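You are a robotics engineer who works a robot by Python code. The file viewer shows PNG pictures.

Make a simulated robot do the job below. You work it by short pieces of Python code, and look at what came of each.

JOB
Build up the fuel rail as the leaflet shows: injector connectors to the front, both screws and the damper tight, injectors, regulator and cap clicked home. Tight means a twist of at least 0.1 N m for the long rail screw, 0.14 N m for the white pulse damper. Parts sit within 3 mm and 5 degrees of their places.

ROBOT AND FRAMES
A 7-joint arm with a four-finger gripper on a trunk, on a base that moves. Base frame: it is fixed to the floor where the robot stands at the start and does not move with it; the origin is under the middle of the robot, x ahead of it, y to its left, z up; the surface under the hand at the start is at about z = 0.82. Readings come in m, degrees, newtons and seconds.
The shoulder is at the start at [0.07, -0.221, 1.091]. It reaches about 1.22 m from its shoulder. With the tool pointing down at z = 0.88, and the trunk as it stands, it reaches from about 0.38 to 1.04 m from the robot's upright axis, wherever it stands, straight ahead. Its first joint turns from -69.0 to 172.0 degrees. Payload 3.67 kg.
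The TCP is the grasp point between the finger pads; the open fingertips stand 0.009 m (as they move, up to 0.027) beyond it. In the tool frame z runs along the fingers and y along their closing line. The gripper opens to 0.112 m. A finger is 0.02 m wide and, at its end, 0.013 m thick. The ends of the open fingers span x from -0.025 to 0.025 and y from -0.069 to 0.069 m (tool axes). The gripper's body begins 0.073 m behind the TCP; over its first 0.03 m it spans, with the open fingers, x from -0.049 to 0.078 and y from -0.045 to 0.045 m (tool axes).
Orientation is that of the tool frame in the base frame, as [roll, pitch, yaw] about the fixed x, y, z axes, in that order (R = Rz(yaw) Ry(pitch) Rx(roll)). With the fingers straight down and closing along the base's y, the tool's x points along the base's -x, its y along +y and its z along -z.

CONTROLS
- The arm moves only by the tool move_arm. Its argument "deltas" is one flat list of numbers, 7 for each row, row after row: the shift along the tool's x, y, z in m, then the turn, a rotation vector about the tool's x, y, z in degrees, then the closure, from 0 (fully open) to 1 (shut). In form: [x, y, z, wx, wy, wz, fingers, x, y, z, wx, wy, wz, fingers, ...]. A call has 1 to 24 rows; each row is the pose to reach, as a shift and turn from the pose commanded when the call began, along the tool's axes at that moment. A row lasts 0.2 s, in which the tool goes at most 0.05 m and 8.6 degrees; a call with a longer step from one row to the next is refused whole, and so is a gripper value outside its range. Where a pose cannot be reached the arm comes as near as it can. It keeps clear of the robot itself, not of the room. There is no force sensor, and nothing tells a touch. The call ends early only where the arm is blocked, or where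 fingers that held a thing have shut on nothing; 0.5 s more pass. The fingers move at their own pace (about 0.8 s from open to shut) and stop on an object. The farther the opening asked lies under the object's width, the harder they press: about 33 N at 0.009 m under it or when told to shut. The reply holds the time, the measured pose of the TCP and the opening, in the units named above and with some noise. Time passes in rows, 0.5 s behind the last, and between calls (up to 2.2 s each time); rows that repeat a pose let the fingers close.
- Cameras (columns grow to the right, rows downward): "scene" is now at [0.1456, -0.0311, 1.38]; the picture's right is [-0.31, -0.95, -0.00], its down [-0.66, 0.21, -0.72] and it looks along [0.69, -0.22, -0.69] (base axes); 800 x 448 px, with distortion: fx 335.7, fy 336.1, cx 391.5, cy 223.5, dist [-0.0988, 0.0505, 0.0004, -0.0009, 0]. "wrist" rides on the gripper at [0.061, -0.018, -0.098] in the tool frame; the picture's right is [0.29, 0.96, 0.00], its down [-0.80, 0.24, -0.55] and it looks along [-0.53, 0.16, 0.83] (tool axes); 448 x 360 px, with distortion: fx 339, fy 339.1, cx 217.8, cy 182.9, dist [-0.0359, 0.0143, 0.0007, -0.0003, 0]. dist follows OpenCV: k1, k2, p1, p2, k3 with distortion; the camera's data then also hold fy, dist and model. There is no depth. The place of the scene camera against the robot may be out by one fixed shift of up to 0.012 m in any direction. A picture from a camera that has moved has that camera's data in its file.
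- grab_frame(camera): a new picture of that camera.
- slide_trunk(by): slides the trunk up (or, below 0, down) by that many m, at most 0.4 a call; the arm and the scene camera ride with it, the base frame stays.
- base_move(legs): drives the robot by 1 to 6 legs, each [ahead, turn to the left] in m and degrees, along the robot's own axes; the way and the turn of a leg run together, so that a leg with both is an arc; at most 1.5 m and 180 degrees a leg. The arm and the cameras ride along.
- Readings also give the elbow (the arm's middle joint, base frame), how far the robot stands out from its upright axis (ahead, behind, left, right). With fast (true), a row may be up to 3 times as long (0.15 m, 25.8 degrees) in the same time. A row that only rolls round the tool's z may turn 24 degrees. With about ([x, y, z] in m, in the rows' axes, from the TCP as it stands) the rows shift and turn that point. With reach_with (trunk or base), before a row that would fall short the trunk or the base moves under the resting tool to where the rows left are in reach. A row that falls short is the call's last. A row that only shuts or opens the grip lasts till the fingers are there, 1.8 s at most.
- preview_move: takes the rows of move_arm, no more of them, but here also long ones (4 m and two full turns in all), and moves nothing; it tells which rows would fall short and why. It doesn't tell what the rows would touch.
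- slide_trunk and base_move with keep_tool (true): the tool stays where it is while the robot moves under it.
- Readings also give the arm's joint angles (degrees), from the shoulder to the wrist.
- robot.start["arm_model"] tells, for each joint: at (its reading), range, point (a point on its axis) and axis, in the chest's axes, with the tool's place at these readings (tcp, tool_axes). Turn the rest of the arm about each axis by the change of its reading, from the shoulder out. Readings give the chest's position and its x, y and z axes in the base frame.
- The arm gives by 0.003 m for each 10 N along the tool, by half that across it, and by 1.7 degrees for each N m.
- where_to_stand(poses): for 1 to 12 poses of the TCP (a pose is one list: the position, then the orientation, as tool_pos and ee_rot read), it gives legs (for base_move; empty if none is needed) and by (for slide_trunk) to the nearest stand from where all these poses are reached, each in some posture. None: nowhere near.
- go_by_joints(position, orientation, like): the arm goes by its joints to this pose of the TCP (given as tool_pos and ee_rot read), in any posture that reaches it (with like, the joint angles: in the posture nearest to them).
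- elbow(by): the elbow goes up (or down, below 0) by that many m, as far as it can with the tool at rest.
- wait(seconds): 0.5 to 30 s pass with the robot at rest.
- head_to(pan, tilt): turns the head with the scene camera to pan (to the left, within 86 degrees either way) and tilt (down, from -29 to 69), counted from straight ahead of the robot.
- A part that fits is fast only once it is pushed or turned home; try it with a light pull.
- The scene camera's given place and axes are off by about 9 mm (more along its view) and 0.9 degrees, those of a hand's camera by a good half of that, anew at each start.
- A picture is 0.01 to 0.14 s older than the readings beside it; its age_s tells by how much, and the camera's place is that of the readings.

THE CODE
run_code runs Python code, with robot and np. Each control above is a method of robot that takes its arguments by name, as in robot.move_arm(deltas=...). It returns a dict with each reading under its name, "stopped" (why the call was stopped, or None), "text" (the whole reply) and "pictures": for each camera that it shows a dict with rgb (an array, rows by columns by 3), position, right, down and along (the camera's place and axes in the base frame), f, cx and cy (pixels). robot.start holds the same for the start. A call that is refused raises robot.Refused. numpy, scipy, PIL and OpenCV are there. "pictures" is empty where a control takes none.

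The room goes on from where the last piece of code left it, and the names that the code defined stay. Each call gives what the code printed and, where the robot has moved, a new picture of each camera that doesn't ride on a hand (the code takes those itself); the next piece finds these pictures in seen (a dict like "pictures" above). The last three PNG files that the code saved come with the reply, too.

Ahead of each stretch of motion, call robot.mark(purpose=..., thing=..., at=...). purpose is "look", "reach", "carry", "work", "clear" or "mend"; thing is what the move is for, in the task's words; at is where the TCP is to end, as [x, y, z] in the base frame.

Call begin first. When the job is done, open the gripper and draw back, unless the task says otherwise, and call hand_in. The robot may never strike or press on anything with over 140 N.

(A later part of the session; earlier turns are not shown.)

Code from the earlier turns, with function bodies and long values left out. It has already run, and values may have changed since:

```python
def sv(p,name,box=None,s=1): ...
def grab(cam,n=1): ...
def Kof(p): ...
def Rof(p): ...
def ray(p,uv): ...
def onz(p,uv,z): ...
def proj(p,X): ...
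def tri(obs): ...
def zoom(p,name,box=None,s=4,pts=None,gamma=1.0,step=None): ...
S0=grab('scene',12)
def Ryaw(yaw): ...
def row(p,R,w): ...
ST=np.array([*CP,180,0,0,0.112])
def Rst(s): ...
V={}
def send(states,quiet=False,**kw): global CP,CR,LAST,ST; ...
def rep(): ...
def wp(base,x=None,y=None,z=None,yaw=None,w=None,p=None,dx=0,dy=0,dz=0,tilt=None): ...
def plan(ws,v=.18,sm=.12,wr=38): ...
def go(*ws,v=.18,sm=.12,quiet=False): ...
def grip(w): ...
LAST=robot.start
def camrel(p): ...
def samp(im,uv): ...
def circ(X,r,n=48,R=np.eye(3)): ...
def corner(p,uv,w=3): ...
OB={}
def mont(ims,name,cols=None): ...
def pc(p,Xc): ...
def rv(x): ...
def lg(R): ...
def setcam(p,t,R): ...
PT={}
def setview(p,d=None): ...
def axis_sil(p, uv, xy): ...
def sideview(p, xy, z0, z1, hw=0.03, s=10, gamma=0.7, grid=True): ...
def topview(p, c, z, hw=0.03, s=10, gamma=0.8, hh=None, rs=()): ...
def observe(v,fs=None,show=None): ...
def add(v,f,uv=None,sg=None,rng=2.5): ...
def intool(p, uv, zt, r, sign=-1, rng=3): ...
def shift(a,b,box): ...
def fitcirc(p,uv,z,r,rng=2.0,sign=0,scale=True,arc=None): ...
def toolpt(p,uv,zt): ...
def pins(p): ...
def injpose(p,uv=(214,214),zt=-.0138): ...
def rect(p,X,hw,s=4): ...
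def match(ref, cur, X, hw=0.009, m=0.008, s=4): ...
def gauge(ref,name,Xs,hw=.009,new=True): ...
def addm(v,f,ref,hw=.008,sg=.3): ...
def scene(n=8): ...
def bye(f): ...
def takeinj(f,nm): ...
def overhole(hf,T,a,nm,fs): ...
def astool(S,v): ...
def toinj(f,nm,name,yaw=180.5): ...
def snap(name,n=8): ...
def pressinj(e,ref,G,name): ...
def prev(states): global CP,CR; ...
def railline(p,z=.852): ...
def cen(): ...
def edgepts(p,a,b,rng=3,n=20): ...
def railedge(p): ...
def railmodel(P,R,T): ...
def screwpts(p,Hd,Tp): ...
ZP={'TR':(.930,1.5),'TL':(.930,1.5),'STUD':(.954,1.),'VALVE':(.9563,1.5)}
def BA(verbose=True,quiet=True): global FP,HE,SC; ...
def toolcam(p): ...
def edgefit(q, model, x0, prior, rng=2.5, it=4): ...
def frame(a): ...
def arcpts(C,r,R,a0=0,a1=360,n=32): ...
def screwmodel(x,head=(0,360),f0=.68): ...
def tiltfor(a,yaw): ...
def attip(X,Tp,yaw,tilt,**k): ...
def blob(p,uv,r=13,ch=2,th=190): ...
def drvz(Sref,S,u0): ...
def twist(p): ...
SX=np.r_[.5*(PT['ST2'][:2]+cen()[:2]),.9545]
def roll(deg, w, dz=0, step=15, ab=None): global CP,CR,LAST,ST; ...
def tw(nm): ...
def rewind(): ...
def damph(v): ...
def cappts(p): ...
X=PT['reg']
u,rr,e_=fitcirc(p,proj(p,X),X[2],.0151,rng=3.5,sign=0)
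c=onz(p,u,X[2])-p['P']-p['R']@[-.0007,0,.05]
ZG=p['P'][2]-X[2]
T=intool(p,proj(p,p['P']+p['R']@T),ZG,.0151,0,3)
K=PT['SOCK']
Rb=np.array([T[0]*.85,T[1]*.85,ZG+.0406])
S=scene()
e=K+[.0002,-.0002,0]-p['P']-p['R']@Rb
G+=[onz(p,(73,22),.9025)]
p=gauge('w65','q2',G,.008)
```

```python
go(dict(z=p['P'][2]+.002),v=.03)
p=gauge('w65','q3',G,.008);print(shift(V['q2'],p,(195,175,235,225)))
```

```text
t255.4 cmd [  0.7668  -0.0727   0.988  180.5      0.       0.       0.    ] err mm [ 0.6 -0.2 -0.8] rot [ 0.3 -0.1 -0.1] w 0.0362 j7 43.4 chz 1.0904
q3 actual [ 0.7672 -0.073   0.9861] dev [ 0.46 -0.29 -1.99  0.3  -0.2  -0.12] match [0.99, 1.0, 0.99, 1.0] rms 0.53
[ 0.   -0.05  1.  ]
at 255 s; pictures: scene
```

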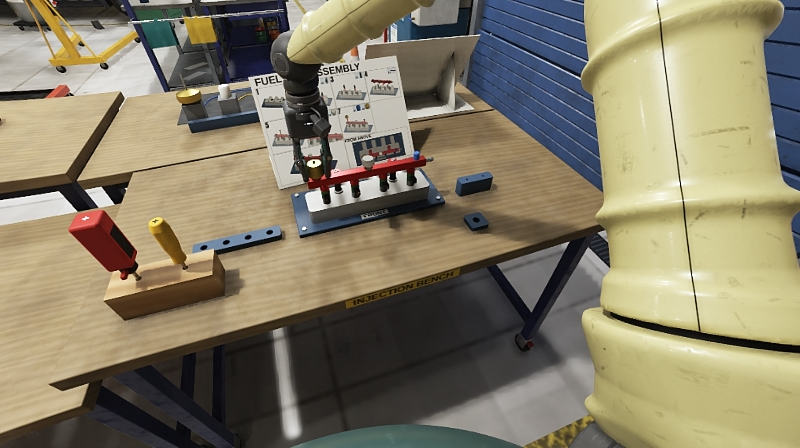

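```python
robot.mark(purpose='clear',thing='regulator',at=[.67,-.17,1.16])
send([wp(ST,z=.9862,w=.06)])
go(dict(z=1.05,w=.09,v=.12),dict(p=[.67,-.17,1.16],w=.112,yaw=170),v=.18)
p=snap('f1',12);zoom(p,'a.png',None,3,gamma=.85)
S=scene(12);zoom(S,'b.png',(285,130,455,245),8);mont([zoom(S0,None,(60,150,580,330),3),zoom(S,None,(60,150,580,330),3)],'c.png',1)
```

```text
t256.4 cmd [  0.7668  -0.0727   0.9862 180.5      0.       0.       0.06  ] err mm [1.4 1.1 0.4] rot [-0.  -0.  -0.1] w 0.06 j7 43.4 chz 1.0908
t258.7 cmd [  0.67   -0.17    1.16  170.      0.      0.      0.112] err mm [-0.9 -0.8 -1.5] rot [-0.1   0.02 -0.1 ] w 0.1102 j7 48.8 chz 1.0905
at 259 s; pictures: scene, a.png, b.png, c.png
```

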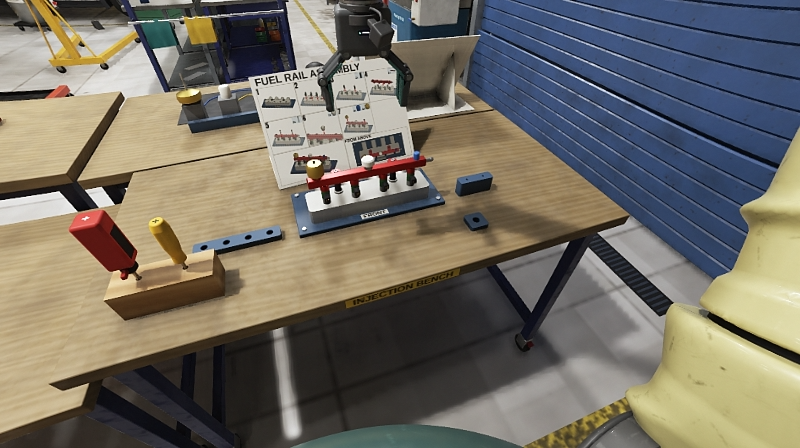

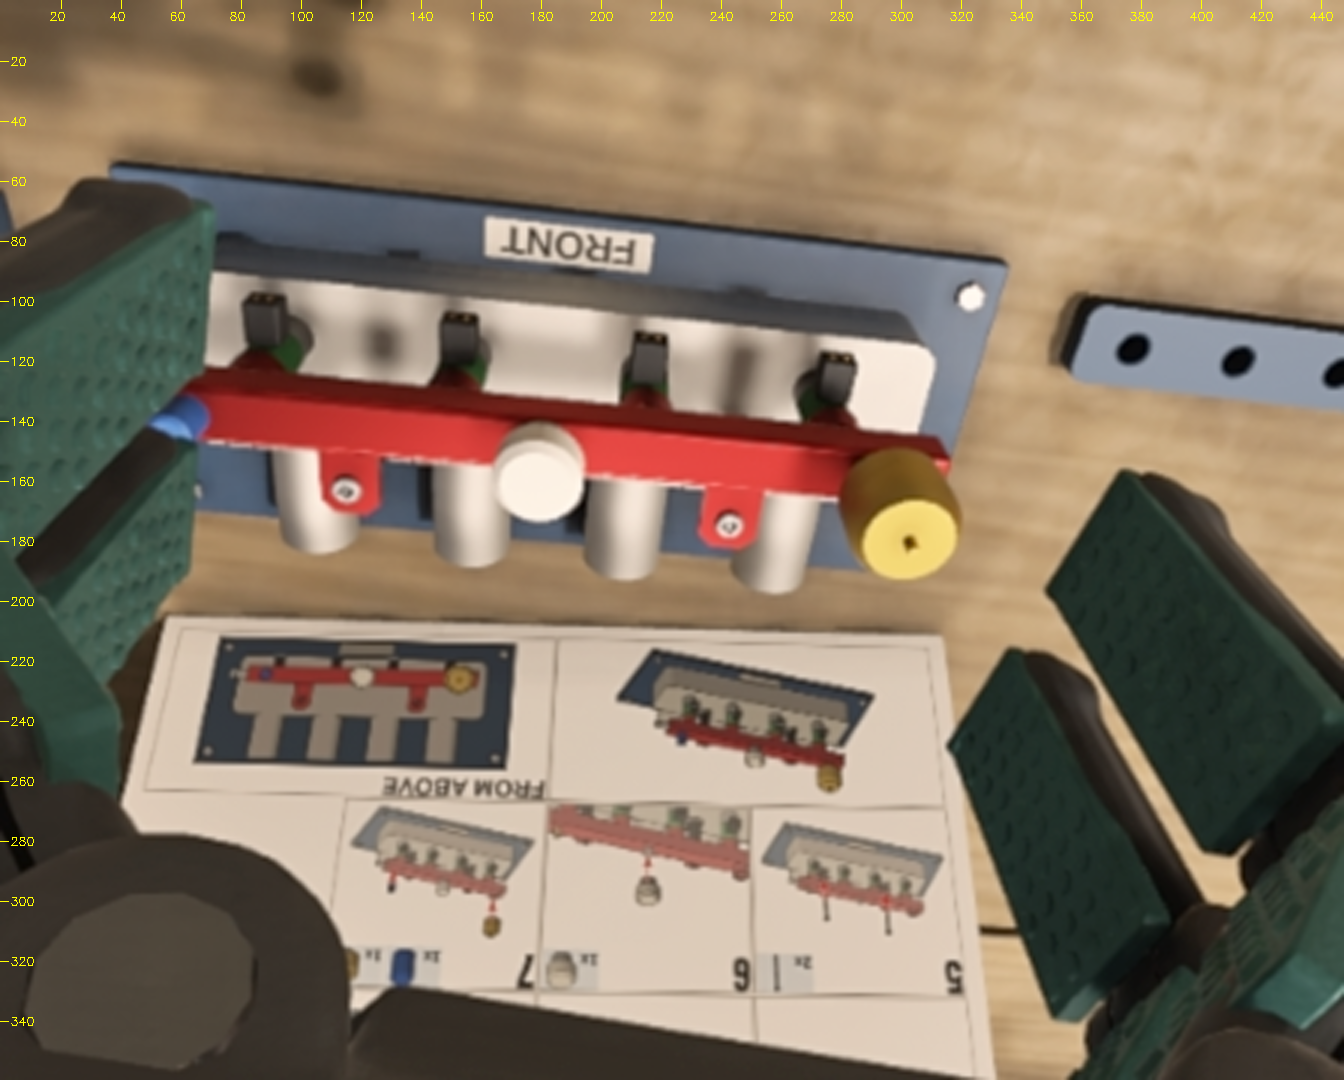

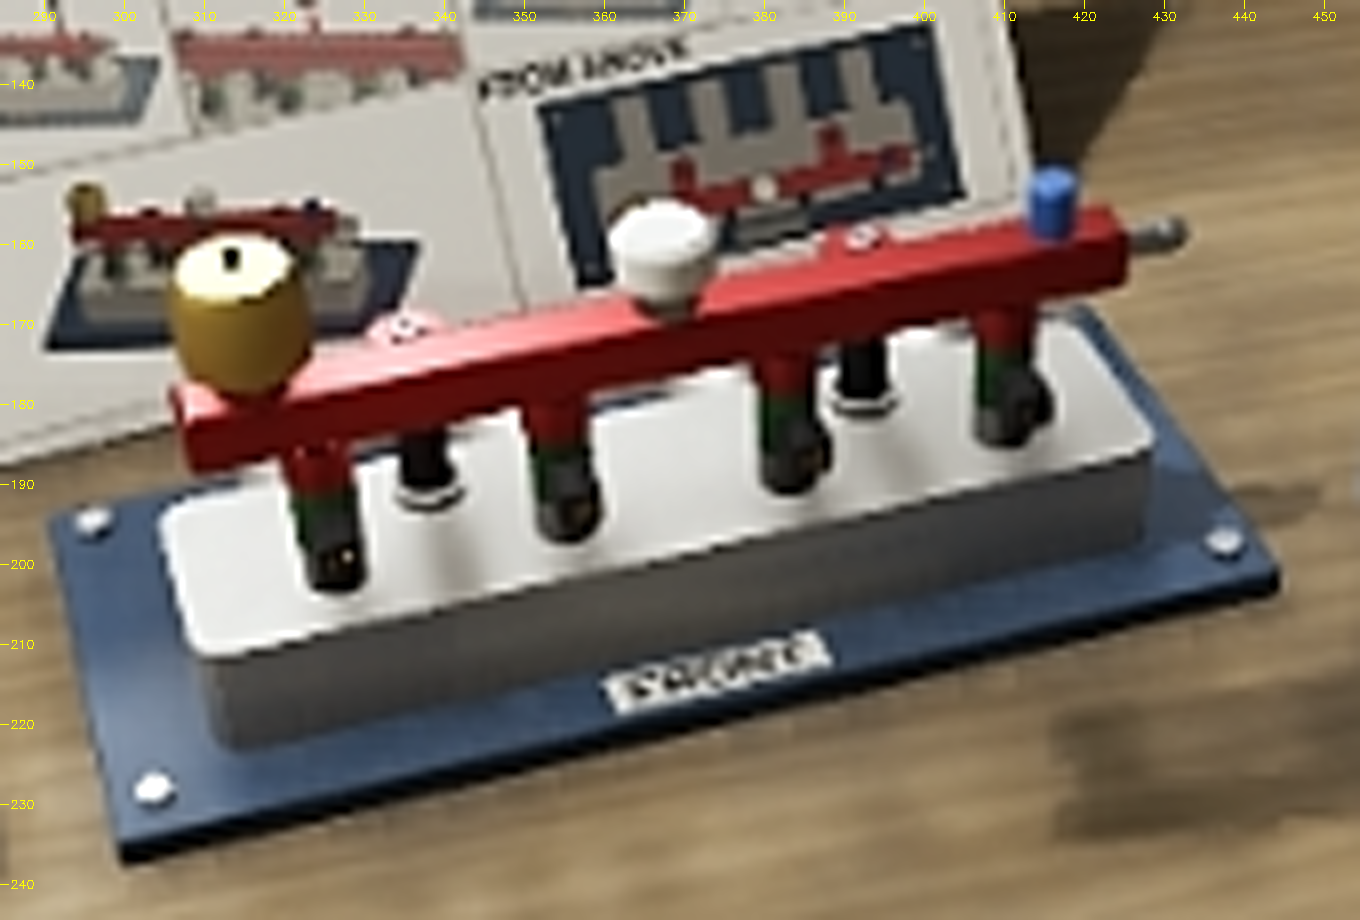

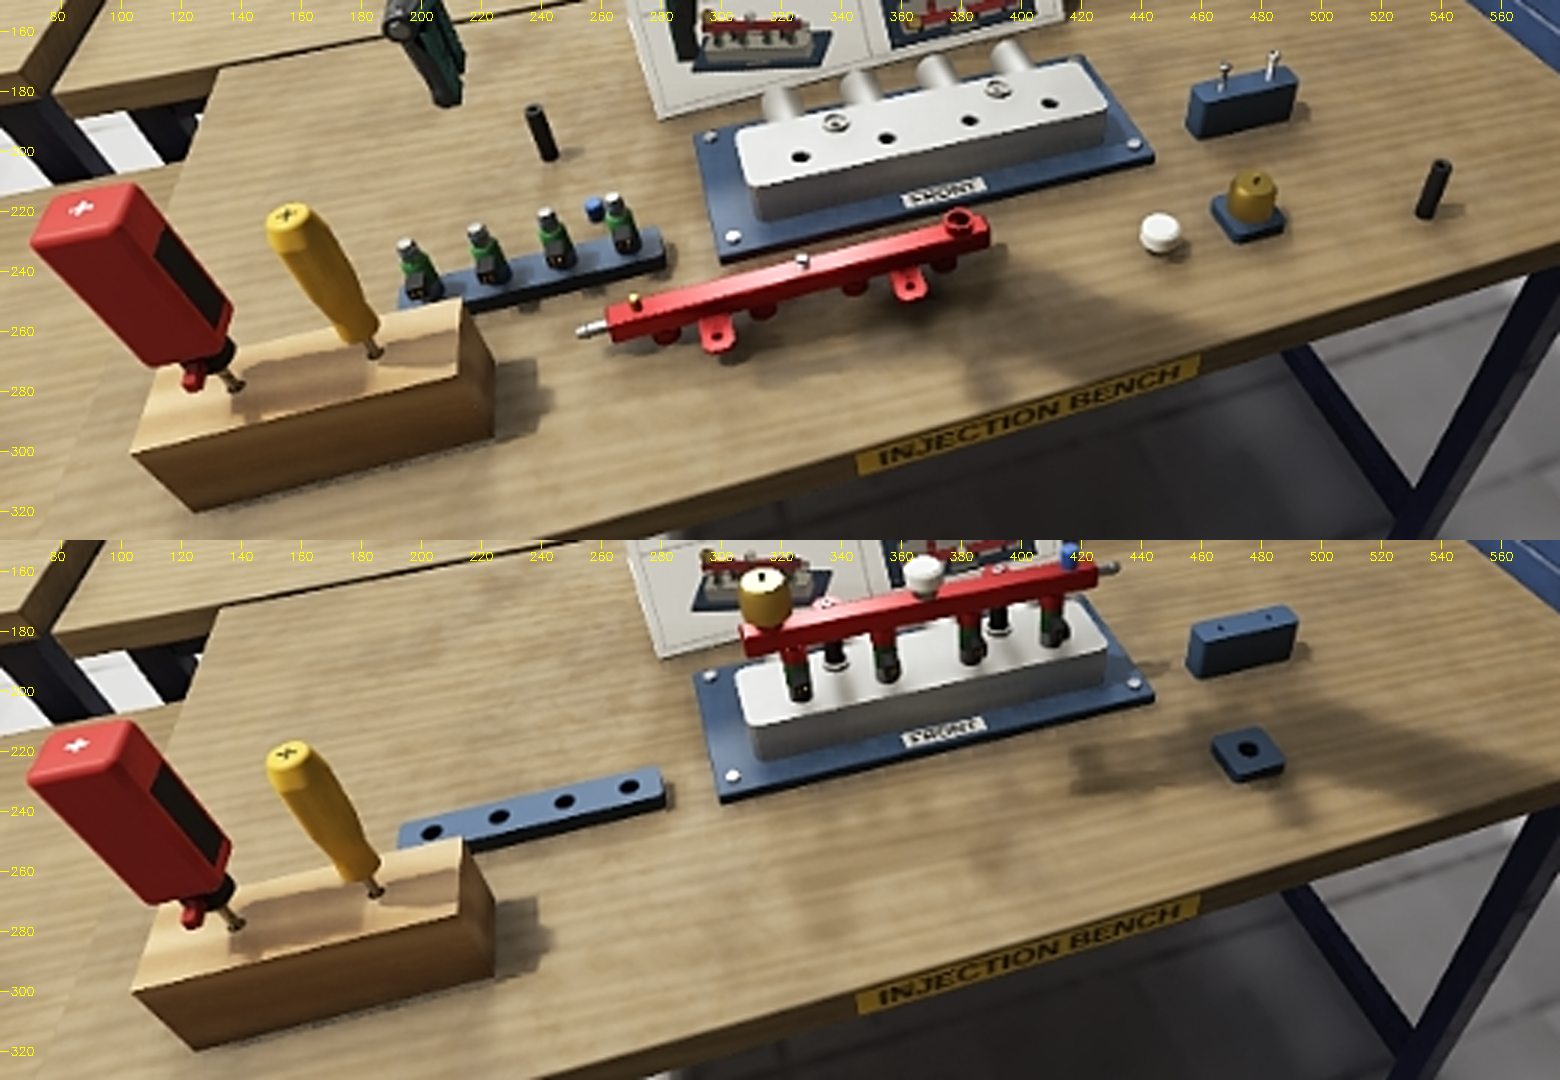

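```python
ims=[]
for v,f in(('w64','h1'),('w20','h2'),('w61','h3'),('w61','h4')):ims.append(topview(V[v],PT[f]+[-.017,0,0],.9025,.014,14,.6))
for f in('h1','h2','h3','h4'):ims.append(topview(V['f1'],PT[f]+[-.017,0,0],.9025,.014,14,.6))
mont(ims,'a.png',4)
mont([sideview(S,X,.925,1.0,.022,7) for X in(PT['SOCK'],PT['b1'],SX,PT['b2'],PT['VAL2'])],'b.png')
```

```text
at 259 s; pictures: a.png, b.png
```

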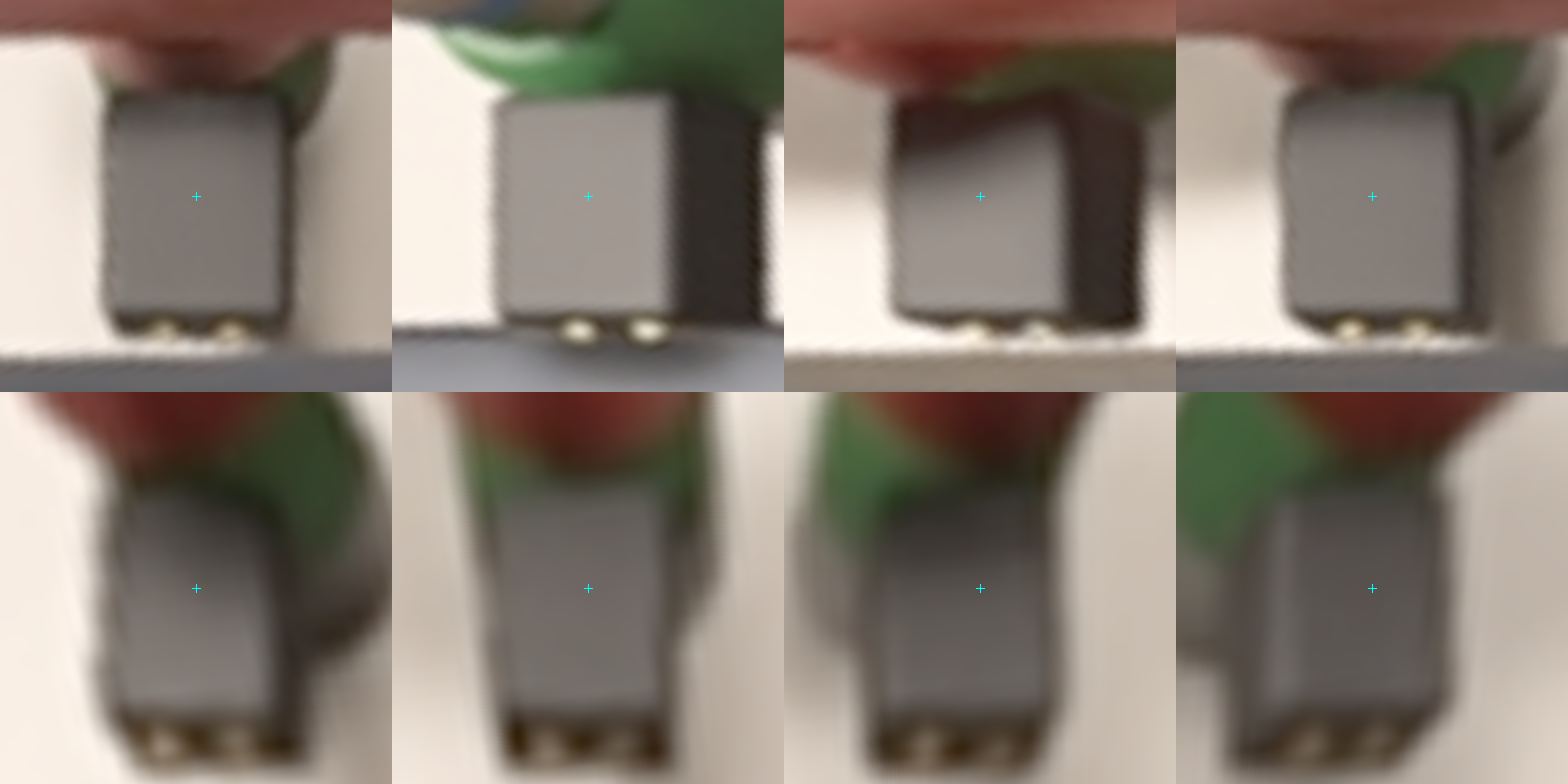

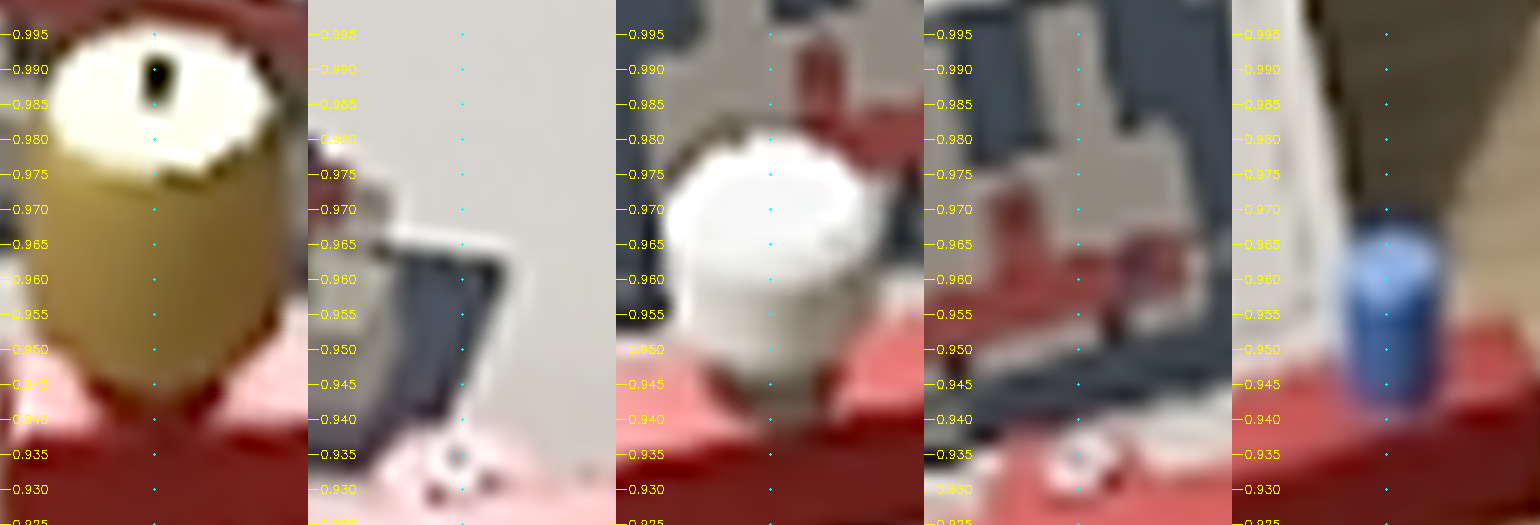

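Request:
hand_in()

```text
Handed in.
```

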